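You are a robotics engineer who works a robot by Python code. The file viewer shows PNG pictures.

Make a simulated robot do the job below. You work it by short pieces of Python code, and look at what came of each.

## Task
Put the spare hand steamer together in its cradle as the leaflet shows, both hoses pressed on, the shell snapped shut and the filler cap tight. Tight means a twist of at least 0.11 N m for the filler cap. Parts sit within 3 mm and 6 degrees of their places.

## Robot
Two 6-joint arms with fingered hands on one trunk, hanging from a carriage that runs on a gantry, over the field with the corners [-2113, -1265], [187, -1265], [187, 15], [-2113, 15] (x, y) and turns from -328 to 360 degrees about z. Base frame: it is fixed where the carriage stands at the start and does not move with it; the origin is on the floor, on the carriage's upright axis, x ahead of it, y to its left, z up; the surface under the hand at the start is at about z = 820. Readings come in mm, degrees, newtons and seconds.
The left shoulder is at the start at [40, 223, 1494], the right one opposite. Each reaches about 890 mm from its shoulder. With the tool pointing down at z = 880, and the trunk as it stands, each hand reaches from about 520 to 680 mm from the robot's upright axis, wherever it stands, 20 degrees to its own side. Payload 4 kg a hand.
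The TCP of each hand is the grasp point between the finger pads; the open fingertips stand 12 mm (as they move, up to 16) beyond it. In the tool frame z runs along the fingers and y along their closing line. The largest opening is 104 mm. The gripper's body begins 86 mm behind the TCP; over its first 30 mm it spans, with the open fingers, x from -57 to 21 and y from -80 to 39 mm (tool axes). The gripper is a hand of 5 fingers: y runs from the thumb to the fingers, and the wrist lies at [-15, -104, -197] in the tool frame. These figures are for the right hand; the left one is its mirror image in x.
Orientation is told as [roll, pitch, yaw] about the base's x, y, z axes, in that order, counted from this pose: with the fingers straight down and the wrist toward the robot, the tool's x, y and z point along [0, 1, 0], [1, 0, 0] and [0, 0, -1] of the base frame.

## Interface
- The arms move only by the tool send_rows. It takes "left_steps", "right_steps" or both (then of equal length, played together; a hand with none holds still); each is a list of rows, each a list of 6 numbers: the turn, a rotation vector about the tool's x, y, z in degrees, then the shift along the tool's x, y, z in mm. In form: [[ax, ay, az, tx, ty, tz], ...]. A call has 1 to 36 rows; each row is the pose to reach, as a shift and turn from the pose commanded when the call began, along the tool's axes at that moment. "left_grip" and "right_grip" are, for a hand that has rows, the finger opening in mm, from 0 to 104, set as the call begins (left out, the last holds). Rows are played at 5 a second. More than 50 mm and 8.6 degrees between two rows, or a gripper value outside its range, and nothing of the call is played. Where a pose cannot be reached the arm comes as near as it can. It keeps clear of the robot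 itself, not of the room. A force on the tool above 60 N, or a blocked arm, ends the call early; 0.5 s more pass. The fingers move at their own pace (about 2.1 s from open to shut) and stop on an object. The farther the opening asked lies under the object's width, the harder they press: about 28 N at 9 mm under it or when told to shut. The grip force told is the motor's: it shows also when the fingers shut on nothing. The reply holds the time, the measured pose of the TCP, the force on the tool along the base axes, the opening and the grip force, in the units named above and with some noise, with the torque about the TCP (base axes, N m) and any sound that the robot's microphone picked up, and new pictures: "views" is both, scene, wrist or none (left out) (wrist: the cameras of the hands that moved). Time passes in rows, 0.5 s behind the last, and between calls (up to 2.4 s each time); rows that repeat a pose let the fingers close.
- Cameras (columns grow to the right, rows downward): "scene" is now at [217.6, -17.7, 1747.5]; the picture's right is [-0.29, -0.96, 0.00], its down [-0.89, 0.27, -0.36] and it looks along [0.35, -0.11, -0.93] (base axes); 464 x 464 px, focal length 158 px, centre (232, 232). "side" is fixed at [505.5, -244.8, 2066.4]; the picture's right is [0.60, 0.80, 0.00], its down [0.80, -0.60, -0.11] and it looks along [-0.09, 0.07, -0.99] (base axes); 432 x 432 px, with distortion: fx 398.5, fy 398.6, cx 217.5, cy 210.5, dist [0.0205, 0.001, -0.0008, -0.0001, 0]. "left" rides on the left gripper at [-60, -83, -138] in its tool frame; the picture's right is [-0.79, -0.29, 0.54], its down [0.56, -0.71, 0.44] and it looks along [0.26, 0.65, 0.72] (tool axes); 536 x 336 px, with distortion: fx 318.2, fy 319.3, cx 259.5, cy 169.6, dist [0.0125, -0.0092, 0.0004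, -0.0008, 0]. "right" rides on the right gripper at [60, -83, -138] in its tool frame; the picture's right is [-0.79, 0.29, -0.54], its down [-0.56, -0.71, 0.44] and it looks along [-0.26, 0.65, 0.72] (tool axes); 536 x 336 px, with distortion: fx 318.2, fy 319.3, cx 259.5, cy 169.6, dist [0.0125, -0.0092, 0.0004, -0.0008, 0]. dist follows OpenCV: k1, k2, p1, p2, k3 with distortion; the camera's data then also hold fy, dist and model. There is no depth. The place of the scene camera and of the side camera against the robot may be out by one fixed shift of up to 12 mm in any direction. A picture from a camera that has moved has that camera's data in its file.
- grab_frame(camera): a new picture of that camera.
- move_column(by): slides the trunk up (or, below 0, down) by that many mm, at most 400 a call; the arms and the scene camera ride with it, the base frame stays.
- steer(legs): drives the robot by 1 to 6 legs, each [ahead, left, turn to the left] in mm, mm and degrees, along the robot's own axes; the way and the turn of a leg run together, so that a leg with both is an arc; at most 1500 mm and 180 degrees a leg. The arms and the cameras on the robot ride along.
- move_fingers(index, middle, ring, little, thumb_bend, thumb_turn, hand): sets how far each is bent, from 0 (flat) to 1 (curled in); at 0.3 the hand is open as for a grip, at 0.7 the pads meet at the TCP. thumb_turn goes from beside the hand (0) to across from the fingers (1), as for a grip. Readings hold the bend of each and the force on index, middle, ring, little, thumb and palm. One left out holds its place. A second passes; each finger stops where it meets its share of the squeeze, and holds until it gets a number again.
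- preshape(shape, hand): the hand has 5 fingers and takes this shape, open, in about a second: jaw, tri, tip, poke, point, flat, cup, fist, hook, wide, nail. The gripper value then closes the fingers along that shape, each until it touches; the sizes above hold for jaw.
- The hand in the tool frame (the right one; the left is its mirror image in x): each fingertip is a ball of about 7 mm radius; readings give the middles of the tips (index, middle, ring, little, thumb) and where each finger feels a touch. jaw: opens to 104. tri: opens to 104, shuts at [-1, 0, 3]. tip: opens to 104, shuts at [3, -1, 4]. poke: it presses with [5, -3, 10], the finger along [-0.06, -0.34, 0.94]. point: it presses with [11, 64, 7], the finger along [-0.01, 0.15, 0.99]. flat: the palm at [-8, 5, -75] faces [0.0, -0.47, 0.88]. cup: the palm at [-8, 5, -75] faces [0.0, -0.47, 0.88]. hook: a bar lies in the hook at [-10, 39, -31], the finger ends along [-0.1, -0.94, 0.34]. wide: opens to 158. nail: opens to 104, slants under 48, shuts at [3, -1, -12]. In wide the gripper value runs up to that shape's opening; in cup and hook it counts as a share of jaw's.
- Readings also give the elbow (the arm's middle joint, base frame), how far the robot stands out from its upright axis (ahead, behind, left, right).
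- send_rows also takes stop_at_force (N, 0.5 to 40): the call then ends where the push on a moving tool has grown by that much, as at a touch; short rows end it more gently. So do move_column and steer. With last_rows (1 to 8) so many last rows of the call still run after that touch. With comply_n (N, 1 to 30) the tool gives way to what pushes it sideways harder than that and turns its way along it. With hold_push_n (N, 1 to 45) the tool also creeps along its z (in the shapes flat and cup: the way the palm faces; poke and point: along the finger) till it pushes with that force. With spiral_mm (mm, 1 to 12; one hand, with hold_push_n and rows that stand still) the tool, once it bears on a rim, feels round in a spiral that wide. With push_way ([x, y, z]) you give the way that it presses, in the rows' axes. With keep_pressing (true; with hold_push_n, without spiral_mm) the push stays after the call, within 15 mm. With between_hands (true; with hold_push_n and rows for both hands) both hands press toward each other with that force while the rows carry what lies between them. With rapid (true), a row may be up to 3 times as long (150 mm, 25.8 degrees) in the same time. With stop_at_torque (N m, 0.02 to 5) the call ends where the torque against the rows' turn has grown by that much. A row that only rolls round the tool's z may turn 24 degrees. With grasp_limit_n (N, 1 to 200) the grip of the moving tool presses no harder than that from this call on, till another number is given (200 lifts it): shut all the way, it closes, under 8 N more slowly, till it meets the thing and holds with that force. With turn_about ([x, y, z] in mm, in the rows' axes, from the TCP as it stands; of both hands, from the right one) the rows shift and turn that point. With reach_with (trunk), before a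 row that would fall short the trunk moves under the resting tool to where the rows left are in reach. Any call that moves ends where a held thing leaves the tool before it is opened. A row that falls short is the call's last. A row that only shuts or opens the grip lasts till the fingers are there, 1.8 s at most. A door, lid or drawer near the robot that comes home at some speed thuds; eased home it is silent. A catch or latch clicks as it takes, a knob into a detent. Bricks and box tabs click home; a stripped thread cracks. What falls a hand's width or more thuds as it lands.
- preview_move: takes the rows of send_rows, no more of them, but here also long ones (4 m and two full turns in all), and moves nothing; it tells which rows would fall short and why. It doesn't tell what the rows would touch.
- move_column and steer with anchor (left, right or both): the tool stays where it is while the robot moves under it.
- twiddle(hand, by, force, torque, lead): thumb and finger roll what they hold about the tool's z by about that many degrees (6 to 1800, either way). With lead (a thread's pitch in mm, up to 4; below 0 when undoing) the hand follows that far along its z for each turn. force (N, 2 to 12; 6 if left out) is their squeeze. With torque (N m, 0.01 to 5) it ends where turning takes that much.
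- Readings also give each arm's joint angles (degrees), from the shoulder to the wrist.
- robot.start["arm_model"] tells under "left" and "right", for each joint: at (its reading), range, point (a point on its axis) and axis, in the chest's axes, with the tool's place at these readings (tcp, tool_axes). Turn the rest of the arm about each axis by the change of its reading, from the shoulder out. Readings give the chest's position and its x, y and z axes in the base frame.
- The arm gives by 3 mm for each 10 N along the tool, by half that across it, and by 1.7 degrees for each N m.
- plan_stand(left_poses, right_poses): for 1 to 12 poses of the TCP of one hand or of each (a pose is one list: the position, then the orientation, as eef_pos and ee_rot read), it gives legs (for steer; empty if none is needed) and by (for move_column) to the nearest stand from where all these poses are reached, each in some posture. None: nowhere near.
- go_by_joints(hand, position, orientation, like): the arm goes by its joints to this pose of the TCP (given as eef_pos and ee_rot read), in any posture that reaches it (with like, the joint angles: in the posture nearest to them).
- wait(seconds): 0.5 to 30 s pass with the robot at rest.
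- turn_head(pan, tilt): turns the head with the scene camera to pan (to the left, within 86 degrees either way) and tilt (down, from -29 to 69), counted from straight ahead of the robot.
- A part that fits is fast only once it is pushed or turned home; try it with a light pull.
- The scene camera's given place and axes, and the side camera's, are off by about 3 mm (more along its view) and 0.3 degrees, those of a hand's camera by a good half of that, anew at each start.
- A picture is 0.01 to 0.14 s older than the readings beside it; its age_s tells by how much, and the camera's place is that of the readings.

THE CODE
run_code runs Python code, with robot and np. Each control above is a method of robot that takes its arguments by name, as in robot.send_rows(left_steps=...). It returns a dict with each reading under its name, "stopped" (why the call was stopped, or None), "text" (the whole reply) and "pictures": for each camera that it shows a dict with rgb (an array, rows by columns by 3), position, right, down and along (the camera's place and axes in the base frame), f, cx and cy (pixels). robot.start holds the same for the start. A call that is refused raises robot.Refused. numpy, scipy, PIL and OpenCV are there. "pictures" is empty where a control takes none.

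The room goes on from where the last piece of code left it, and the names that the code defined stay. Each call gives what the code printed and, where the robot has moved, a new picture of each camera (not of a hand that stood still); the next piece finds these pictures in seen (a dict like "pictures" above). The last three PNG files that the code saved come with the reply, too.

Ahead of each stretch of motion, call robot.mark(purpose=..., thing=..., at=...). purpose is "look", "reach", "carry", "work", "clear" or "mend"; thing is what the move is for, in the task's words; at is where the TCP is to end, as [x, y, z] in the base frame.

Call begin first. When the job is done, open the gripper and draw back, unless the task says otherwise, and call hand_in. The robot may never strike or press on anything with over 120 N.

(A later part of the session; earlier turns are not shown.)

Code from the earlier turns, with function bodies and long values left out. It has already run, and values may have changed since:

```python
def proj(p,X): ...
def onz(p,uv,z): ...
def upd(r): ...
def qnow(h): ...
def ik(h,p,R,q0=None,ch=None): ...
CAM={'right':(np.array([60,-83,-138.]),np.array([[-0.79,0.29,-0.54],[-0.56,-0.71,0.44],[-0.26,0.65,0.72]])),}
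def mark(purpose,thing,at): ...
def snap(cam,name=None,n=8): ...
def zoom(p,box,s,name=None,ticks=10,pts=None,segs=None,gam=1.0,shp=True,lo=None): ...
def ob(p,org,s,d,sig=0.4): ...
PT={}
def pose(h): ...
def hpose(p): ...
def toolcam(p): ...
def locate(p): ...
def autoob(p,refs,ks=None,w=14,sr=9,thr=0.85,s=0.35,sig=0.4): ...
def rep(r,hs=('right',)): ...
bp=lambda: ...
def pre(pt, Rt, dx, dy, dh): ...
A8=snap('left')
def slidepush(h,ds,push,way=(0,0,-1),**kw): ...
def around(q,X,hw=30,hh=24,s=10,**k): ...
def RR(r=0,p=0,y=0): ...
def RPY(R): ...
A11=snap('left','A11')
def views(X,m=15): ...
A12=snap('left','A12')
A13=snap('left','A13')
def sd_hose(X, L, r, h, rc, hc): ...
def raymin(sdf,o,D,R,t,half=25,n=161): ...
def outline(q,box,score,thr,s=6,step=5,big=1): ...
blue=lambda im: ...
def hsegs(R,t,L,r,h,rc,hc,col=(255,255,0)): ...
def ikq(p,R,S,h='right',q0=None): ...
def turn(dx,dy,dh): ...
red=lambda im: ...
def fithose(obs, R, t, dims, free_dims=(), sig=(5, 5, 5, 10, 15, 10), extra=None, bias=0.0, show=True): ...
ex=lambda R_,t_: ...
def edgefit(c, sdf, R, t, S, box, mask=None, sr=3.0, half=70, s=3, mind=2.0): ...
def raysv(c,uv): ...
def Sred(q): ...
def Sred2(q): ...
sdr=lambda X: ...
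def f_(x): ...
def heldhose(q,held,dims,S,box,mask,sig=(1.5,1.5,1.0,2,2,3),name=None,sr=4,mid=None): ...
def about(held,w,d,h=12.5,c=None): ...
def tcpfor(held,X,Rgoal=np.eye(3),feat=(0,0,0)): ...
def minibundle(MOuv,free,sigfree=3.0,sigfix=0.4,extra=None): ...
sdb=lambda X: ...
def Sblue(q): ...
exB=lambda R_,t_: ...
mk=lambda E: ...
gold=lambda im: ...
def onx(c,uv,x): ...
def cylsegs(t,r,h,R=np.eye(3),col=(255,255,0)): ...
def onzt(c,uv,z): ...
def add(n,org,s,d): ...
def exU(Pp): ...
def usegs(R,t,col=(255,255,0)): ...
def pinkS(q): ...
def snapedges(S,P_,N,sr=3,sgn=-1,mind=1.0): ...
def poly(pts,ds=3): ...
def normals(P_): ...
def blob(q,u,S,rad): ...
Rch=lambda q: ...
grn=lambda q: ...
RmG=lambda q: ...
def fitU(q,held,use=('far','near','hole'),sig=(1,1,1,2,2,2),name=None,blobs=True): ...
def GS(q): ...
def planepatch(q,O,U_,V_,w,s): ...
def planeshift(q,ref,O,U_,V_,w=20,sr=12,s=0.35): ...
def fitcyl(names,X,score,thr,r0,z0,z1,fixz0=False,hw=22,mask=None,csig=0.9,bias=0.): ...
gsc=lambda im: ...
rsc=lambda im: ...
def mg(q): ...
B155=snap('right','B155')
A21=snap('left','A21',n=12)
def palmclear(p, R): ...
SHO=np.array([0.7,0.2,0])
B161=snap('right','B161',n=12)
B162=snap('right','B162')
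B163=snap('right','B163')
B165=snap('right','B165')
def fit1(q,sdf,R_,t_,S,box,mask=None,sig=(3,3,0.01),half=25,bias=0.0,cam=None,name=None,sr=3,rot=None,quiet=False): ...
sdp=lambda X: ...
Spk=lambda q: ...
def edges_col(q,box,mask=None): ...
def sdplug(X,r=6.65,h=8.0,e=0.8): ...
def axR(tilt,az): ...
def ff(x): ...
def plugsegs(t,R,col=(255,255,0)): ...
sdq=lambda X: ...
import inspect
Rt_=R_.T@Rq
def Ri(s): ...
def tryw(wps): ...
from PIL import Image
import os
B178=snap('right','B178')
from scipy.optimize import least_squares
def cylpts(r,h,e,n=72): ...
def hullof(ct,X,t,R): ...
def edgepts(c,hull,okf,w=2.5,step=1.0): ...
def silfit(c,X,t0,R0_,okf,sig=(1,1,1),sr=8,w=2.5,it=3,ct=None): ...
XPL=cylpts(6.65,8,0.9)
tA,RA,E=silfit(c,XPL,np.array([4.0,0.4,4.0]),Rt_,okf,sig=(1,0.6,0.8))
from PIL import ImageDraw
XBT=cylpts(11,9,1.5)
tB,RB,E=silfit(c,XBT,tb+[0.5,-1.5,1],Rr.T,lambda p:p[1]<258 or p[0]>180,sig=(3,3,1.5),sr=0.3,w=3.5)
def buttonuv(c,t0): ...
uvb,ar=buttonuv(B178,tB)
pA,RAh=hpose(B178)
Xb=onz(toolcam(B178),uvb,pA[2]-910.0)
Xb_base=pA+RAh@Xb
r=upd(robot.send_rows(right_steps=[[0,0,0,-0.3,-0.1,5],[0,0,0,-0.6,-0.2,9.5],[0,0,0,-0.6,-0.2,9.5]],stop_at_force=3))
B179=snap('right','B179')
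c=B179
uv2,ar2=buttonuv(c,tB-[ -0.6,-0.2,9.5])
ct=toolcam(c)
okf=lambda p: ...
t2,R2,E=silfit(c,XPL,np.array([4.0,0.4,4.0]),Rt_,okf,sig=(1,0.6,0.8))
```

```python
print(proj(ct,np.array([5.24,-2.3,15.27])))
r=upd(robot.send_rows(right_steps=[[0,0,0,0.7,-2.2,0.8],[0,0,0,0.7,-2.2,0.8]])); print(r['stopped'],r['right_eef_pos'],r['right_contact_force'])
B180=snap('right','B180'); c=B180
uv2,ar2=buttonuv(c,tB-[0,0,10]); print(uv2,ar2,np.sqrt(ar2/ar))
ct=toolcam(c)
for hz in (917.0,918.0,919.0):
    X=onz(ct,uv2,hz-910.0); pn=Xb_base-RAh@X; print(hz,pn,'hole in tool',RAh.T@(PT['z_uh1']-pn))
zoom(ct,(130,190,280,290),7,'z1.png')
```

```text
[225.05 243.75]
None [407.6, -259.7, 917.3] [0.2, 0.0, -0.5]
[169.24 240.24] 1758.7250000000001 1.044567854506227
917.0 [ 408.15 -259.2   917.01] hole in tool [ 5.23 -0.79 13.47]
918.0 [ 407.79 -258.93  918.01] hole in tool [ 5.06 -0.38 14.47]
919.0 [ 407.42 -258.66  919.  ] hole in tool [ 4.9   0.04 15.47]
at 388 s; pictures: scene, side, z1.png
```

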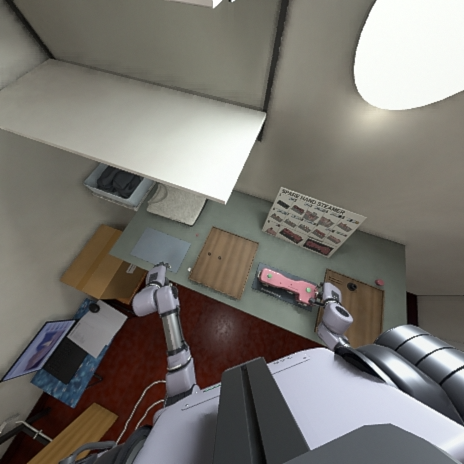

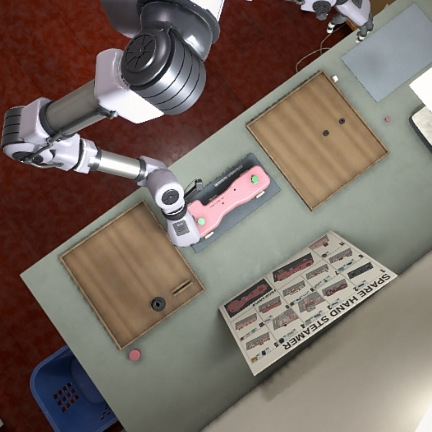

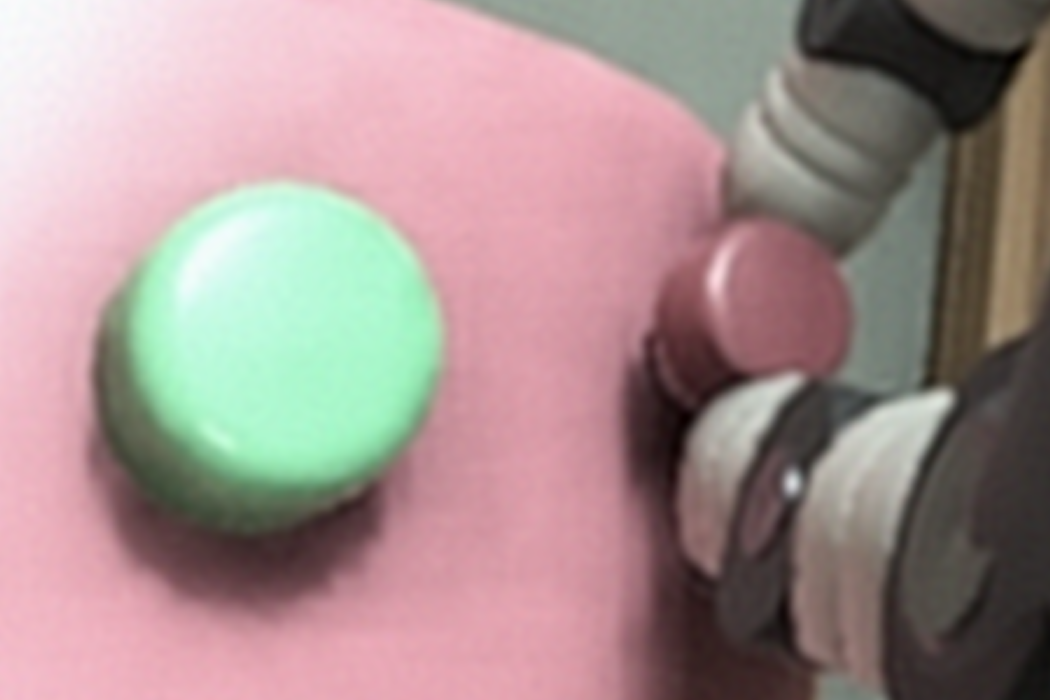

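```python
r=upd(robot.send_rows(right_steps=[[0,0,0,0.9,-0.6,0.7],[0,0,0,0.9,-0.6,1.8],[0,0,0,0.9,-0.6,2.8],[0,0,0,0.9,-0.6,3.8],[0,0,0,0.9,-0.6,4.8],[0,0,0,0.9,-0.6,4.8]],stop_at_force=2)); print(r['stopped'],r['right_eef_pos'],r['right_contact_force'],r['right_touch'],r['right_finger forces'],r['text'][-200:])
B181=snap('right','B181'); c=B181
uv2,ar2=buttonuv(c,tB-[0,0,13]); print(uv2,ar2,np.sqrt(ar2/ar))
ct=toolcam(c)
for hz in (913,914.0,915.0,916.0):
    X=onz(ct,uv2,hz-910.0); pn=Xb_base-RAh@X; print(hz,pn,'hole in tool',RAh.T@(PT['z_uh1']-pn))
def side2(a,b,box=(205,203,270,268),s=11,name='z1.png',gam=0.7):
    ims=[]
    for nm,cc_ in [('a',a),('b',b)]:
        zoom(toolcam(cc_),box,s,f'z{nm}.png',gam=gam); ims.append(Image.open(f'z{nm}.png').convert('RGB'))
    w,h=ims[0].size; W=Image.new('RGB',(2*w,h)); W.paste(ims[0],(0,0)); W.paste(ims[1],(w,0)); W.save(name)
    os.remove('za.png'); os.remove('zb.png')
side2(B180,B181)
```

```text
stopped in row 6 (right hand): the force on the tool changed by as much as was asked; the commanded pose now lies on the row's line, as far along as the tool got [405.7, -258.2, 912.7] [0.8, 0.7, 0.1] [[6.0, 7.0, 2.9], None, None, None, [2.6, -6.5, 3.5]] [3.7, 0.0, 0.0, 0.1, 3.9, 0.1] 0, 1.0]]
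head pan, tilt: [-17.1, 68.8]
stopped in row 6 (right hand): the force on the tool changed by as much as was asked; the commanded pose now lies on the row's line, as far along as the tool got
[176.5  235.67] 1762.8500000000001 1.0457921274357038
913 [ 406.55 -257.46  913.  ] hole in tool [3.95 1.21 9.47]
914.0 [ 406.17 -257.17  913.99] hole in tool [ 3.77  1.65 10.47]
915.0 [ 405.78 -256.88  914.99] hole in tool [ 3.59  2.09 11.47]
916.0 [ 405.4  -256.59  915.99] hole in tool [ 3.41  2.54 12.47]
at 390 s; pictures: scene, right, side, z1.png
```

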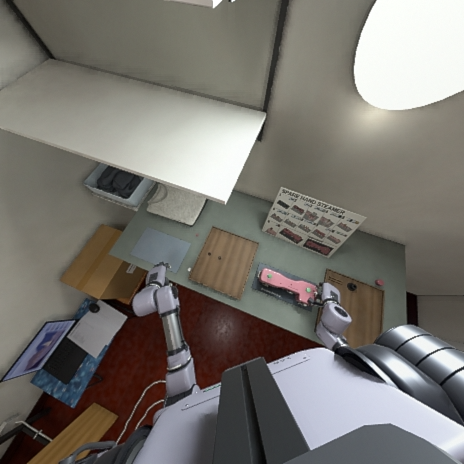

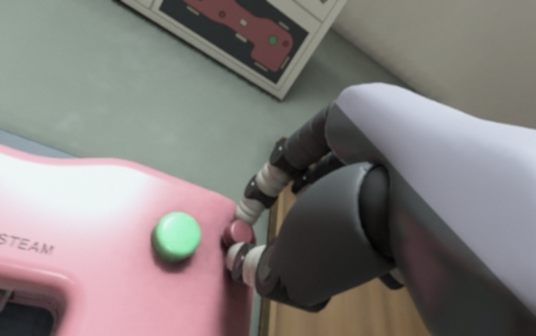

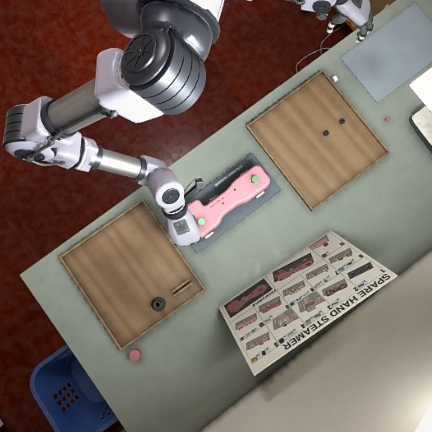

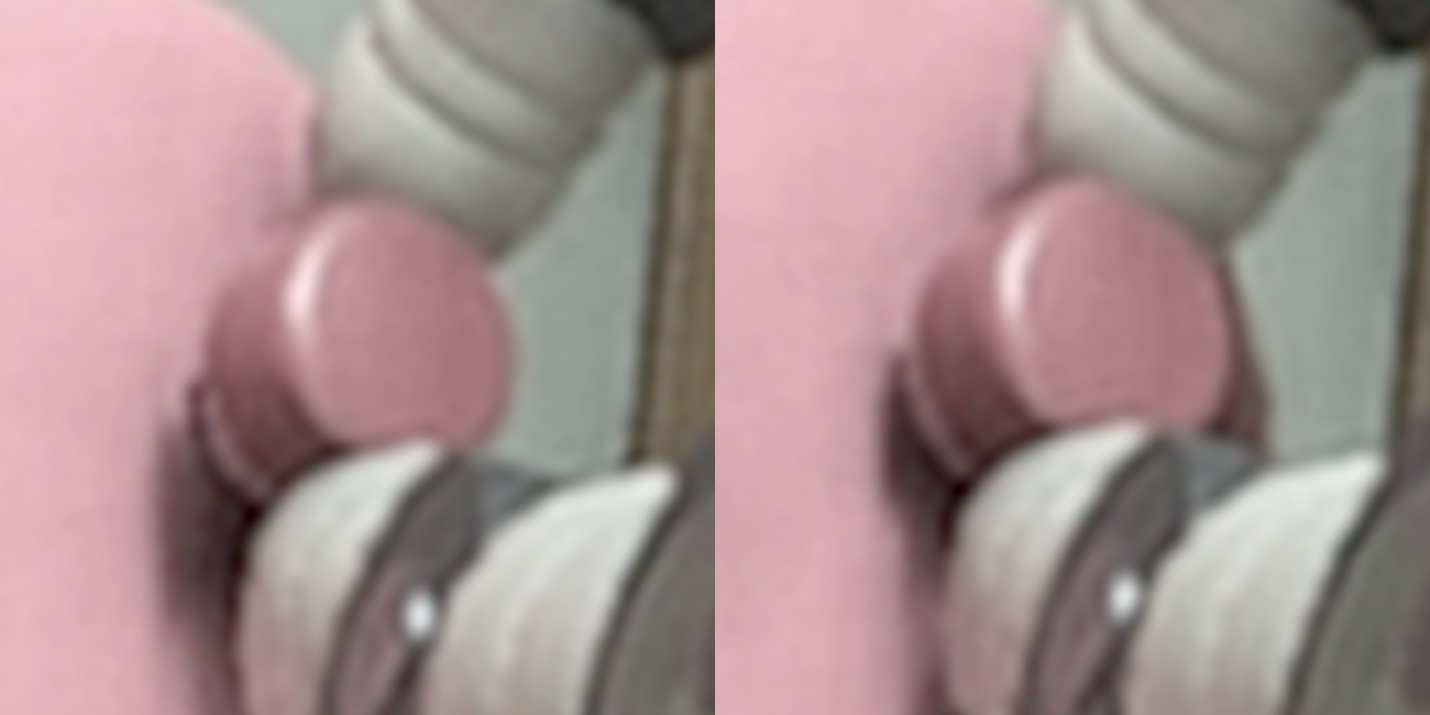

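```python
mark('work','plug',[406.8,-257.5,911])
r=slidepush('right',[(0.5,-0.2,0)]*5,8)
print(r['text'][-300:]); print(r['right_touch'],r['right_finger forces'])
B182=snap('right','B182'); c=B182
uv2,ar2=buttonuv(c,tB-[0,0,15]); print(uv2,ar2,np.sqrt(ar2/ar))
ct=toolcam(c)
for hz in (910,911,912.0,913.0):
    X=onz(ct,uv2,hz-910.0); pn=Xb_base-RAh@X; print(hz,pn,'hole in tool',RAh.T@(PT['z_uh1']-pn))
side2(B181,B182)
```

```text
right t 391.4 p [406.8, -257.3, 913.2] rot [-0.2, 0.1, -14.9] F [-0.7, 0.9, 7.6] T [0.08, 0.12, 0.01] open 12.2 gf 9.5 ff [7.4, 0.0, 0.1, 0.0, 12.8, 0.0]
["right joints allow a turn about the tool's z of: [110.0, -40.0]"]
 of: [110.0, -40.0]
trunk travel left (down, up): [-667.0, 133.0]
robot x, y, heading: [68.4, 11.3, 38.2]
stands out: [449.0, 301.0, 316.0, 474.0]
chest position: [69.7, 9.4, 1494.2]
chest axes: [[0.7867, 0.6173, 0.0001], [-0.6173, 0.7867, -0.0001], [-0.0001, 0.0, 1.0]]
head pan, tilt: [-17.1, 68.8]
[[5.1, 5.7, 2.7], None, None, None, [1.9, -9.5, 7.6]] [7.4, 0.0, 0.1, 0.0, 12.8, 0.0]
[178.21 236.91] 1744.7 1.0403945505412742
910 [ 408.04 -257.42  910.  ] hole in tool [ 3.51 -0.21  6.47]
911 [ 407.66 -257.12  911.  ] hole in tool [3.32 0.23 7.47]
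912.0 [ 407.28 -256.82  912.  ] hole in tool [3.14 0.67 8.47]
913.0 [ 406.9  -256.52  912.99] hole in tool [2.95 1.12 9.47]
at 391 s; pictures: scene, side, z1.png
```

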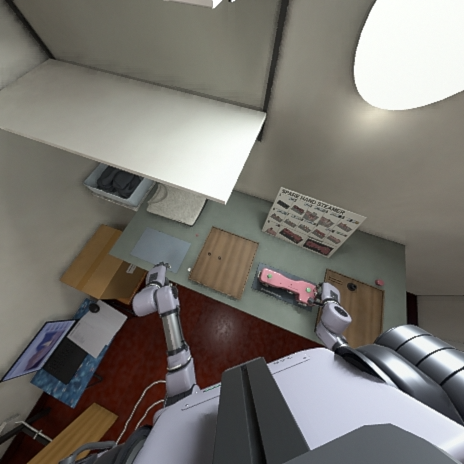

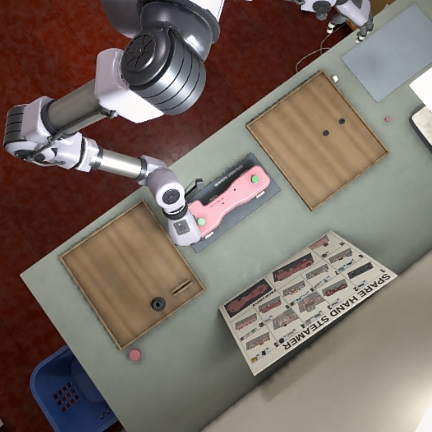

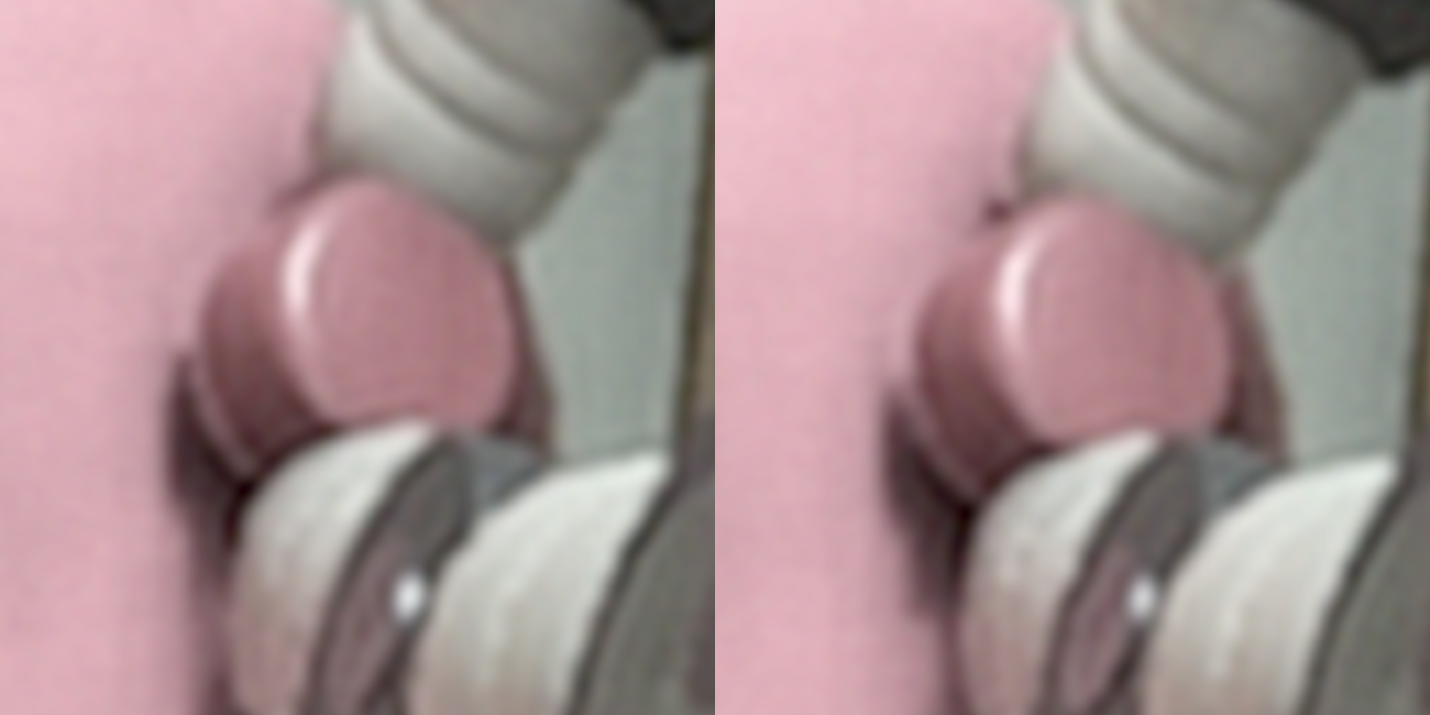

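```python
mark('work','plug',[391,-255,926])
rows=[[0,0,0,0,0,-2],[0,0,0,0,0,-2.8],[0,0,0,0,0,-8],[0,0,0,0,-2,-16],[0,0,0,-2,-11,-17.5],[0,0,0,-3,-16.8,-16],[0,0,0,-3,-16.8,-16]]
r=upd(robot.send_rows(right_steps=rows,right_grip=22))
print(r['stopped'],r['right_eef_pos'],r['right_contact_force'],r['right_fingertips'],r['right_opening'])
B183=snap('right','B183'); c=B183
pp,Rr=pose('right')
uv2,ar2=buttonuv(c,Rr.T@(np.array([398.3,-220.9,908.0])-pp)); print(uv2,ar2)
ct=toolcam(c)
for hz in (925,926,927.0):
    X=onz(ct,uv2,hz-910.0); pn=Xb_base-RAh@X; ht=RAh.T@(PT['z_uh1']-pn); print(hz,pn,'hole in tool',ht)
X=onz(ct,uv2,pp[2]-910.0); pn=Xb_base-RAh@X; ht=RAh.T@(PT['z_uh1']-pn)
zoom(ct,(170,160,300,270),8,'z1.png',segs=plugsegs(ht-[0,0,4],Rt_))
```

```text
None [387.9, -254.8, 927.0] [0.3, -0.7, 0.1] [[7.1, 17.3, 3.9], [-9.6, -3.8, -48.3], [-25.5, -7.1, -56.7], [-42.4, -9.7, -62.9], [0.1, -18.4, 3.3]] 21.9
[177.13 214.27] 1341.05
925 [ 390.66 -256.31  924.96] hole in tool [ 6.94 16.82 21.47]
926 [ 390.21 -256.04  925.96] hole in tool [ 6.8  17.33 22.47]
927.0 [ 389.75 -255.76  926.95] hole in tool [ 6.65 17.84 23.47]
at 393 s; pictures: scene, right, side, z1.png
```

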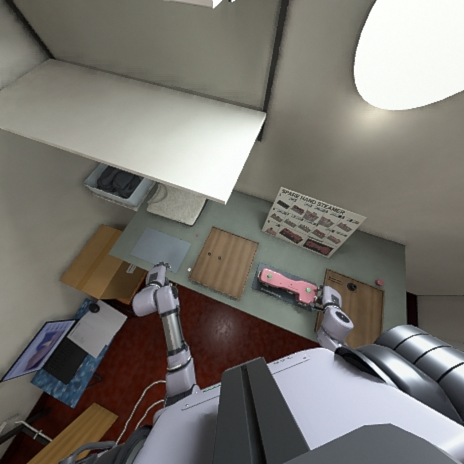

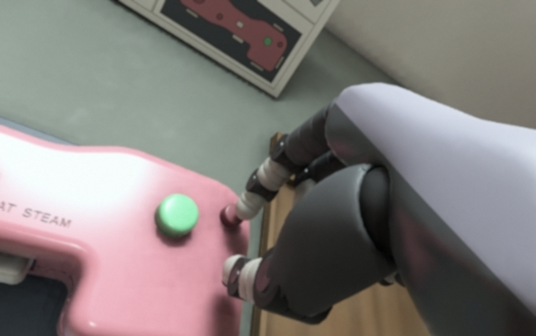

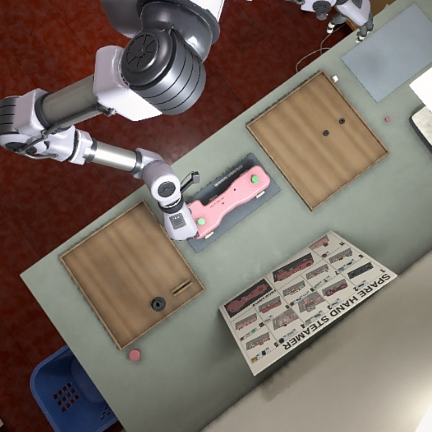

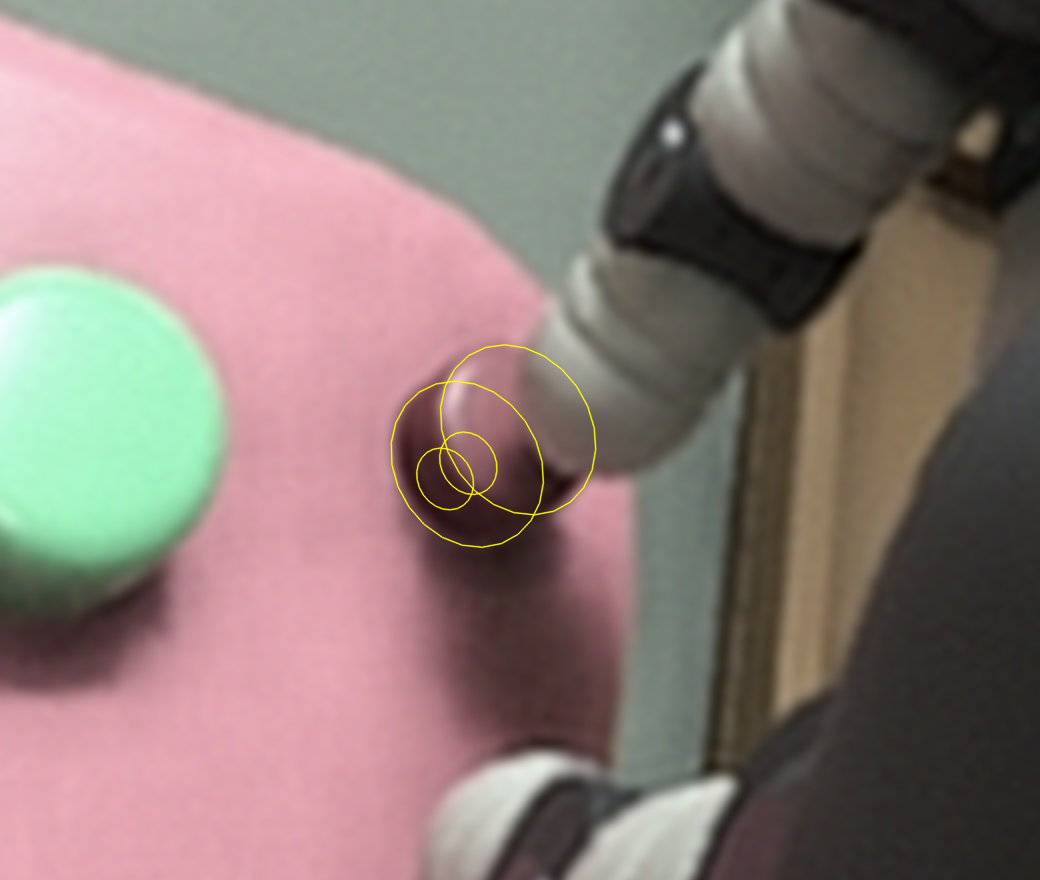

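```python
mark('work','plug',[389.5,-255.5,921])
r=slidepush('right',[(0,0,0)]*5,9)
print([l for l in r['text'].split('\n') if 'heard' in l or 'snap' in l or 'stopp' in l]); print(r['right_touch'],r['right_finger forces'],r['right_fingertips'])
B184=snap('right','B184'); c=B184
zoom(toolcam(c),(170,160,300,270),8,'z1.png')
```

```text
right t 394.6 p [391.1, -255.5, 920.7] rot [-0.1, -0.4, -14.9] F [0.0, -0.6, 8.7] T [0.04, -0.13, -0.01] open 21.9 gf 0.1 ff [9.0, 0.0, 0.1, 0.1, 0.0, 0.0]
  | heard: snap
["right joints allow a turn about the tool's z of: [110.0, -30.0]", 'heard: snap']
['heard: snap']
[[10.4, 15.5, 11.4], None, None, None, None] [9.0, 0.0, 0.1, 0.1, 0.0, 0.0] [[7.0, 15.4, 4.6], [-9.6, -3.8, -48.3], [-26.3, -6.1, -55.2], [-42.2, -9.4, -61.6], [0.1, -18.4, 3.3]]
at 395 s; pictures: scene, right, side, z1.png
```

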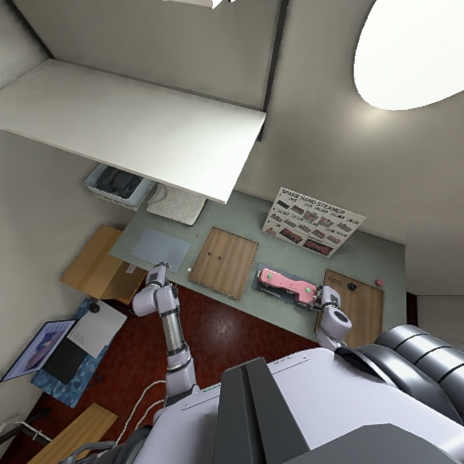

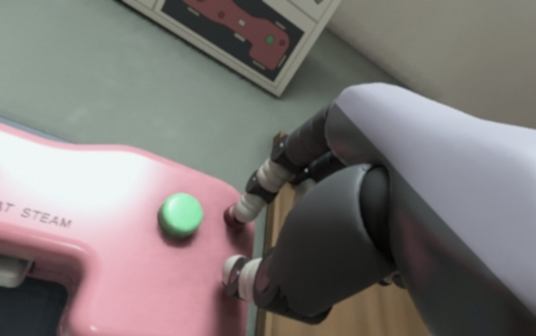

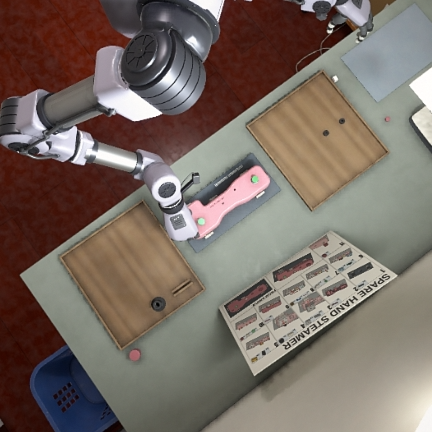

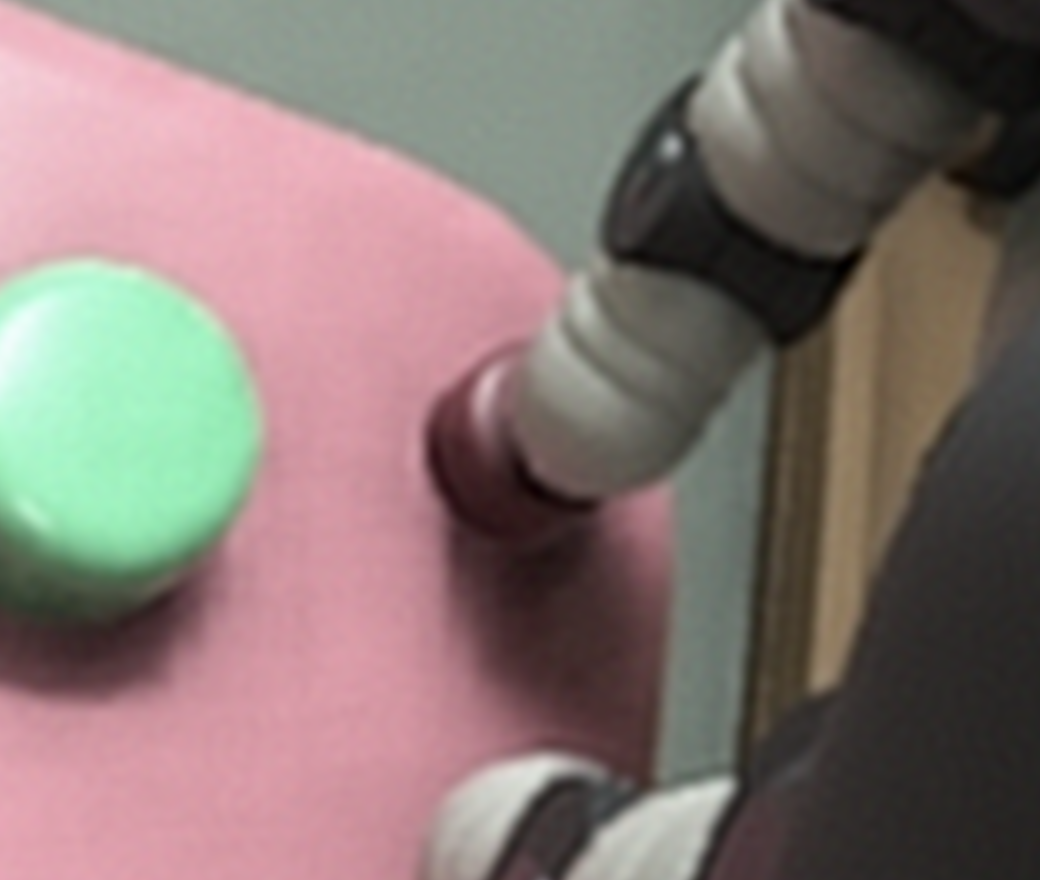

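```python
print({k:(np.round(v,2) if isinstance(v,(np.ndarray,list)) else v) for k,v in CAM.items()} if isinstance(CAM,dict) else CAM)
A60=snap('left','A60')
print(pose('left')[0],RPY(pose('left')[1]))
print(proj(A60,np.array([283,395,828.])),proj(A60,np.array([483,447,828.])))
Image.fromarray(np.clip(A60['rgb'],0,255).astype(np.uint8)).resize((1072,672),Image.LANCZOS).save('z1.png')
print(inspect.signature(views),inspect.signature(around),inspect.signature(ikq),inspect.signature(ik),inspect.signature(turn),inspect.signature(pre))
print(views(np.array([283,395,828.])))
print(views(np.array([483,447,828.])))
```

```text
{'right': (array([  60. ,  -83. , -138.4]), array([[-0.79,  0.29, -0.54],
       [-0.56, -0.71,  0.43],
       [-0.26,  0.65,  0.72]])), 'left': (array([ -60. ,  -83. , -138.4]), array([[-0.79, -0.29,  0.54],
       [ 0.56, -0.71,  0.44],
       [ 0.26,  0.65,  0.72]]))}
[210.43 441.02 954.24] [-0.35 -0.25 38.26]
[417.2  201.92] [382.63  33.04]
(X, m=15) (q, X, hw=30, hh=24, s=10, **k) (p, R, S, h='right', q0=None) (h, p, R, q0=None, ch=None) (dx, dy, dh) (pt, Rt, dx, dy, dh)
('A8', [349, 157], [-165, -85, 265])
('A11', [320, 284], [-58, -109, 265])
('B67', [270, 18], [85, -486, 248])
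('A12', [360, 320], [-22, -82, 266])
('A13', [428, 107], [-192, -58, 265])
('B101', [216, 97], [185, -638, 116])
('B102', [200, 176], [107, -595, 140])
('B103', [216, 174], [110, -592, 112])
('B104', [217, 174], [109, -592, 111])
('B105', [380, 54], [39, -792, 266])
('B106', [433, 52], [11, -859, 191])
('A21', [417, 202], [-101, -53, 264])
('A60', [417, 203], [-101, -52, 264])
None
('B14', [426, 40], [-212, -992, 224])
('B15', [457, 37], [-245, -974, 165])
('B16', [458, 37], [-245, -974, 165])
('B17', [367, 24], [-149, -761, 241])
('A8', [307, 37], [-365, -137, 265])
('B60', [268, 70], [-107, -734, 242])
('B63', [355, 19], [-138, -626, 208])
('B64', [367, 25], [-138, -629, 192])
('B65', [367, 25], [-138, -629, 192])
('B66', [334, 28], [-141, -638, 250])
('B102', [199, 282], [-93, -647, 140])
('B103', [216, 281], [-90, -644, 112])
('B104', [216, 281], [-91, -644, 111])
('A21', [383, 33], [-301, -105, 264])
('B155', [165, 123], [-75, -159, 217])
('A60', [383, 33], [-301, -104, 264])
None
at 395 s; pictures: z1.png
```

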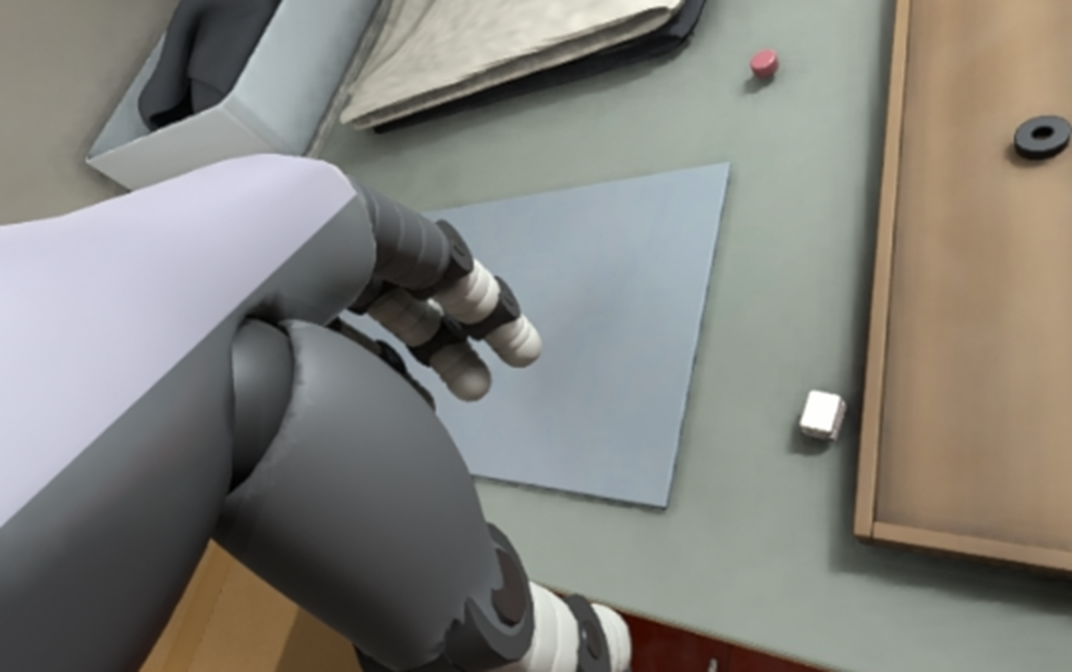

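```python
def tile(cs,X,hw=22,s=11,segs=None,name='z1.png',gam=0.9,ncol=3):
    ims=[]
    for q in cs:
        u,v=proj(q,X); x0,y0=int(round(u-hw)),int(round(v-hw))
        x0=min(max(x0,0),536-2*hw); y0=min(max(y0,0),336-2*hw)
        zoom(q,(x0,y0,x0+2*hw,y0+2*hw),s,'zt.png',segs=segs,gam=gam); im=Image.open('zt.png').convert('RGB')
        ImageDraw.Draw(im).text((3,3),f"{q['name']} {x0},{y0}",fill=(255,255,0)); ims.append(im)
    os.remove('zt.png'); w,h=ims[0].size; nr=(len(ims)+ncol-1)//ncol
    W=Image.new('RGB',(w*min(ncol,len(ims)),h*nr))
    for i,im in enumerate(ims): W.paste(im,((i%ncol)*w,(i//ncol)*h))
    W.save(name)
Xs=onz(A60,(411,207),829); print(Xs)
tile([A60,A21,A11,A12,A8,A13],Xs)
Xp=onz(A60,(382,32),829.5); print(Xp)
tile([A60,A21,A8,B155],Xp,name='z2.png',ncol=2)
```

```text
[277.96 398.98 829.  ]
[483.17 447.33 829.5 ]
at 395 s; pictures: z1.png, z2.png
```

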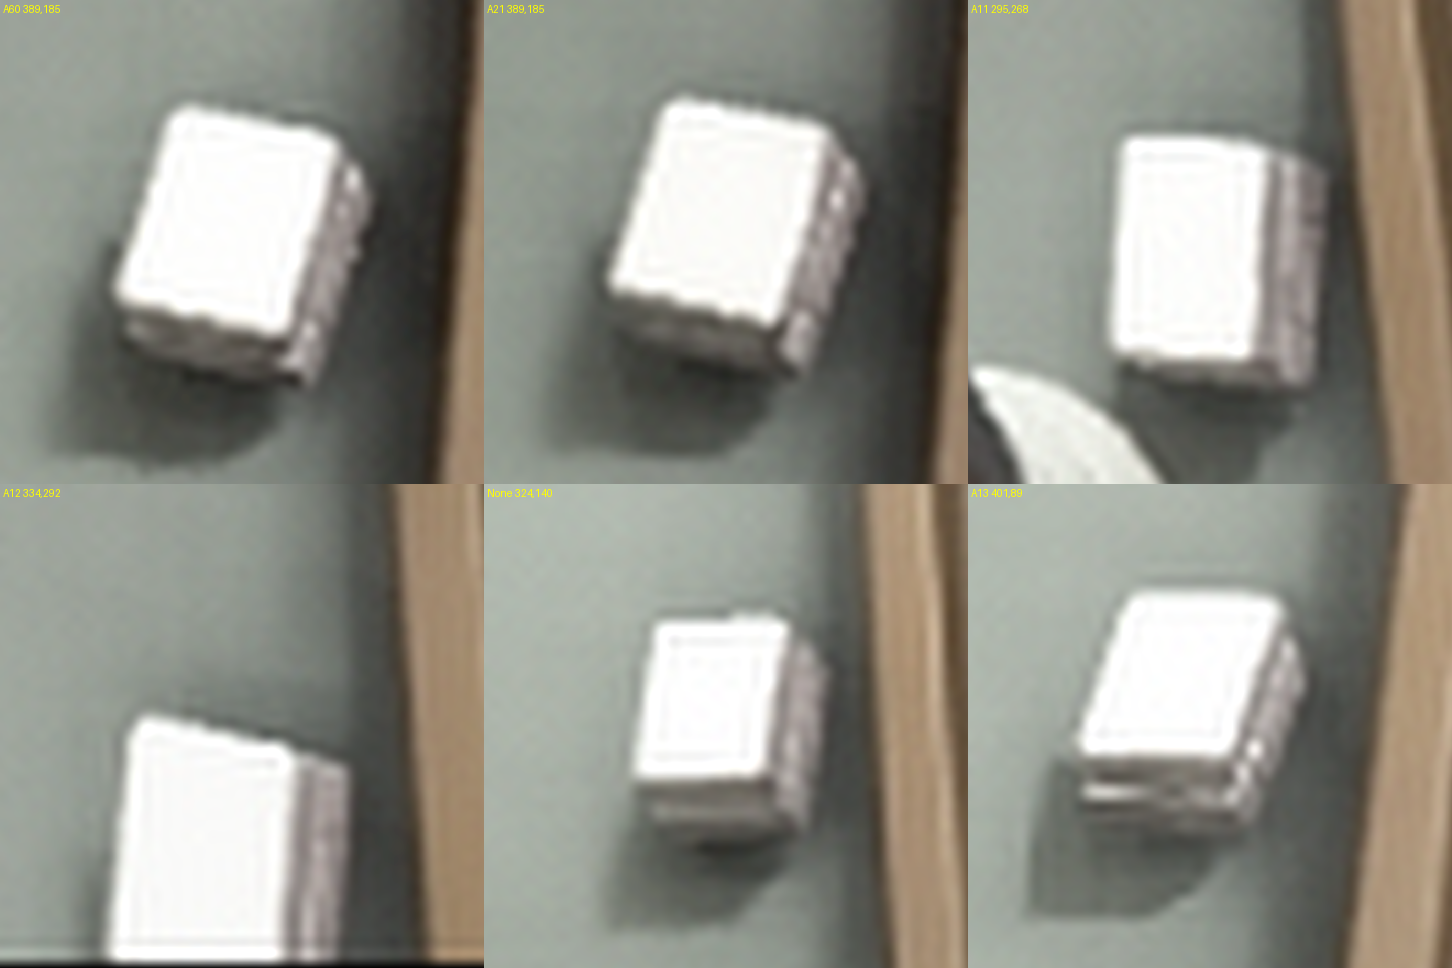

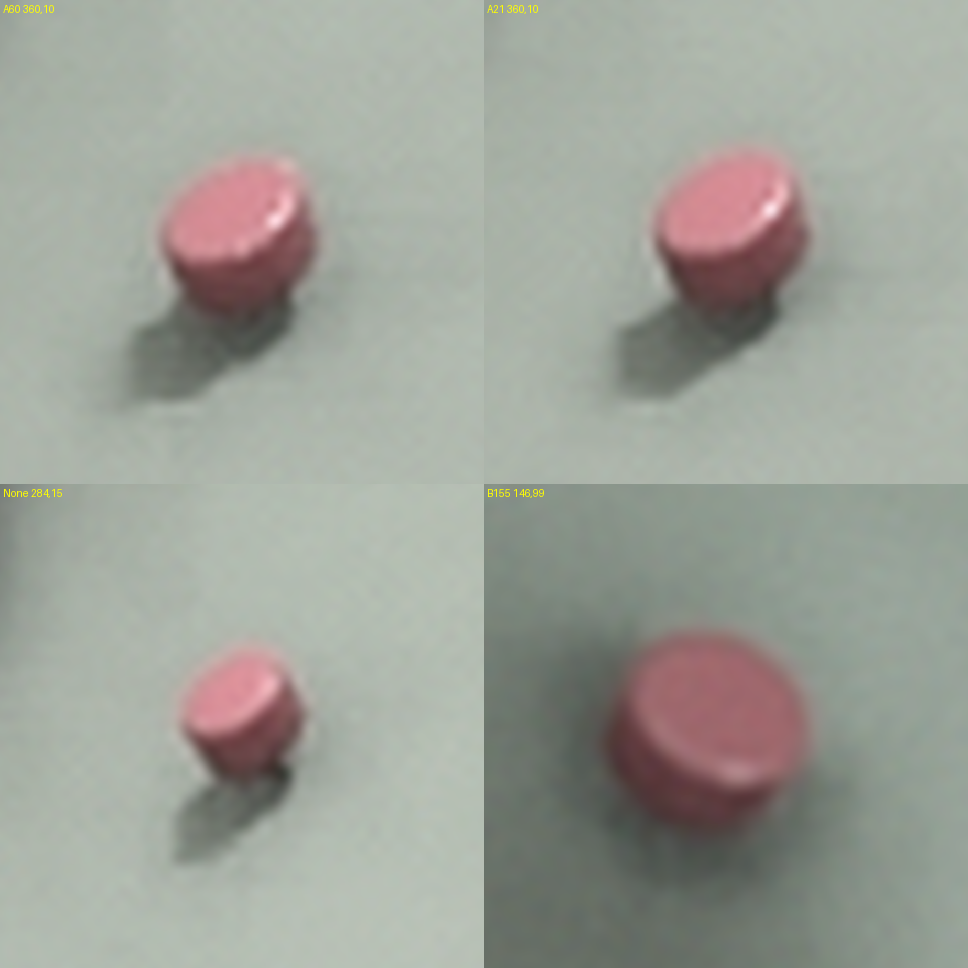

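```python
obsS={'A60':(A60,(389,185),[(175,103),(338,133),(288,335),(115,298)],[None,(373,200),(312,385),(128,335)]),
'A21':(A21,(389,185),[(186,97),(346,127),(296,327),(123,290)],[None,(380,195),(318,375),None]),
'A11':(A11,(295,268),[(155,135),(302,148),(284,362),(141,352)],[None,(360,170),(342,390),None]),
'A12':(A12,(334,292),[(135,229),(297,264),None,None],[None,(350,288),None,None]),
'A8':(A8,(324,140),[(171,136),(306,133),(284,293),(149,296)],[None,(344,186),(321,348),(168,335)]),
'A13':(A13,(401,89),[(160,107),(318,109),(267,271),(107,269)],[None,(338,196),(279,346),(118,335)])}
sg=[(1,1),(1,-1),(-1,-1),(-1,1)]
def boxc(x,i,z): 
    a=np.radians(x[2]); l,w=sg[i][0]*x[3]/2,sg[i][1]*x[4]/2
    return np.array([x[0]+l*np.cos(a)-w*np.sin(a),x[1]+l*np.sin(a)+w*np.cos(a),z])
def res(x):
    out=[]
    for j,(k,(q,o,T,B)) in enumerate(obsS.items()):
        dd=x[7+3*j:10+3*j]
        for L,z,s in ((T,x[5],0.5),(B,x[5]-x[6],0.8)):
            for i,e in enumerate(L):
                if e is not None: out+=list((np.array(proj(q,boxc(x,i,z)+dd))-(np.array(o)+np.array(e)/11-0.5))/s)
        out+=list(dd/1.8)
    return np.array(out)
s_=least_squares(res,np.r_[279,399,0,16,12,832,7,np.zeros(18)]); print(s_.x[:7].round(2),np.std(s_.fun).round(2)); print(s_.x[7:].reshape(-1,3).round(1))
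C=np.linalg.inv(s_.jac.T@s_.jac); print(np.sqrt(np.diag(C))[:7].round(2))
SLD=s_.x[:7].copy()
# tray rim left edge (outer top) from A60, A11
for q,uvs in ((A60,[(447,10),(428,265)]),):
    print([onz(q,uv,838).round(1) for uv in uvs])
```

```text
[277.84 399.11  -9.62  15.42  11.86 835.51  10.31] 0.63
[[ 0.1  0.1 -0.2]
 [ 0.4 -0.5 -0.6]
 [-0.8 -0.7 -0.3]
 [ 0.3  0.7  0. ]
 [-0.5 -0.7 -0.1]
 [ 0.6  1.1  1.1]]
[1.46 1.23 0.49 0.26 0.22 3.36 0.46]
[array([481.1, 383. , 838. ]), array([232.4, 382.3, 838. ])]
at 395 s; pictures: none, as the robot has not moved
```

```python
am=robot.start['arm_model']
for h in ('left','right'):
    print(h,[ (j['at'],j['range']) for j in am[h]['joints']] if isinstance(am[h],dict) and 'joints' in am[h] else am[h])
print(qnow('left'),qnow('right'))
pl,Rl=pose('left')
print(ikq(pl,Rl,(68,10,38.2),h='left'))
```

```text
left {'at': [21.6, 21.9, 0.0, 82.74, 22.84, -67.87, -2.91], 'range': [[-66.0, 170.0], [-23.0, 147.0], [0.0, 0.0], [2.0, 144.0], [-164.0, 164.0], [-115.0, 115.0], [-172.0, 172.0]], 'point': [[40.0, 152.4, 0.0], [40.0, 223.0, 0.0], [75.3, 261.5, -89.0], [185.7, 351.4, -285.7], [287.8, 367.2, -287.7], [488.0, 439.6, -235.8], [521.2, 439.6, -279.8]], 'axis': [[0.0, -1.0, 0.0], [0.9298, 0.0, 0.3681], [0.0, 0.0, 0.0], [0.1373, -0.9278, -0.3468], [-0.9655, -0.0472, -0.2561], [0.0407, -0.9987, 0.0306], [-0.602, 0.0, 0.7985]], 'slides': [False, False, False, False, False, False, False], 'tcp': [592.5, 424.6, -433.1], 'tool_axes': [[-0.0001, 1.0, 0.0], [1.0, 0.0001, 0.0002], [0.0002, 0.0, -1.0]]}
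right {'at': [-40.97, 67.15, 0.0, 121.06, 18.6, -37.19, 51.66], 'range': [[-66.0, 170.0], [-23.0, 147.0], [0.0, 0.0], [2.0, 144.0], [-164.0, 164.0], [-115.0, 115.0], [-172.0, 172.0]], 'point': [[40.0, -152.3, 0.0], [40.0, -223.0, 0.0], [13.7, -318.1, -30.3], [-24.8, -540.1, -120.7], [57.3, -517.0, -179.2], [260.0, -455.9, -235.9], [293.1, -455.9, -279.8]], 'axis': [[0.0, -1.0, 0.0], [-0.755, 0.0, 0.6557], [0.0, 0.0, 0.0], [0.6042, -0.3884, 0.6957], [0.7782, 0.4754, -0.4104], [0.6273, -0.6198, 0.4714], [0.6017, 0.0014, -0.7988]], 'slides': [False, False, False, False, False, False, False], 'tcp': [364.4, -440.7, -433.1], 'tool_axes': [[-0.0013, 1.0, 0.0008], [1.0, 0.0013, -0.0002], [-0.0002, 0.0008, -1.0]]}
[-17.7  -3.7 112.6  -2.4 -57.7  -1.5] [-61.   16.3 110.1 -42.5 -41.5  99.2]
(array([-18.,  -4., 112.,  -3., -57.,  -2.]), np.float64(0.0))
at 395 s; pictures: none, as the robot has not moved
```

```python
def margin(q):
    return min(q[0]+66,(q[1]+13)*1.5,q[2]-10,140-q[2],abs(q[4])-8,110-abs(q[4]),160-abs(q[3]),168-abs(q[5]))
q0l=np.array([-10,10,100,0,-50,0.])
def bestyaw(p,S,yaws,h='left',q0=q0l):
    out=[]
    for y in yaws:
        q,e=ikq(np.array(p,float),RR(0,0,y),S,h=h,q0=q0)
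        out.append((margin(q) if e<1 else -99,y,q))
    return max(out,key=lambda t:t[0])
import time; t0=time.time(); res_=[]
for hd in (-40,-30,-20,-10,0):
  for x in (-120,-60,0,60,120):
    for y in (5,):
        S=(x,y,hd)
        a=bestyaw((278,399,833),S,[8]); b=bestyaw((394,-137,915),S,[-72]); 
        cB=bestyaw((483,447,833),S,[0,20,40]); d_=bestyaw((381,-85,913),S,[-40,-60,-80])
        res_.append((min(a[0],b[0],cB[0],d_[0]),S,a[0],b[0],cB[:2],d_[:2]))
for r_ in sorted(res_,key=lambda t:-t[0])[:10]: print(r_)
print(time.time()-t0)
```

```text
(np.float64(7.0), (-120, 5, -40), np.float64(7.0), np.float64(21.0), (np.float64(20.0), 40), (np.float64(33.0), -80))
(np.float64(4.0), (-120, 5, -30), np.float64(4.0), np.float64(6.0), (np.float64(23.0), 40), (np.float64(16.5), -80))
(np.float64(3.0), (-60, 5, -40), np.float64(3.0), np.float64(12.0), (np.float64(23.0), 40), (np.float64(24.0), -80))
(np.float64(-1.5), (-60, 5, -30), np.float64(6.0), np.float64(-1.5), (np.float64(26.0), 40), (np.float64(7.5), -80))
(np.float64(-3.0), (0, 5, -40), np.float64(-3.0), np.float64(0.0), (np.float64(24.0), 40), (np.float64(12.0), -80))
(np.float64(-6.0), (-120, 5, -20), np.float64(11.0), np.float64(-6.0), (np.float64(21.0), 40), (np.float64(1.5), -80))
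(np.float64(-12.0), (0, 5, -30), np.float64(9.0), np.float64(-12.0), (np.float64(28.0), 40), (np.float64(-1.5), -80))
(-99, (60, 5, -40), -99, np.float64(-13.5), (np.float64(18.0), 40), (np.float64(-1.5), -80))
(-99, (120, 5, -40), -99, -99, (np.float64(12.0), 40), (-99, -40))
(-99, (60, 5, -30), np.float64(2.0), -99, (np.float64(27.0), 40), (np.float64(-13.5), -80))
6.810532331466675
at 395 s; pictures: none, as the robot has not moved
```

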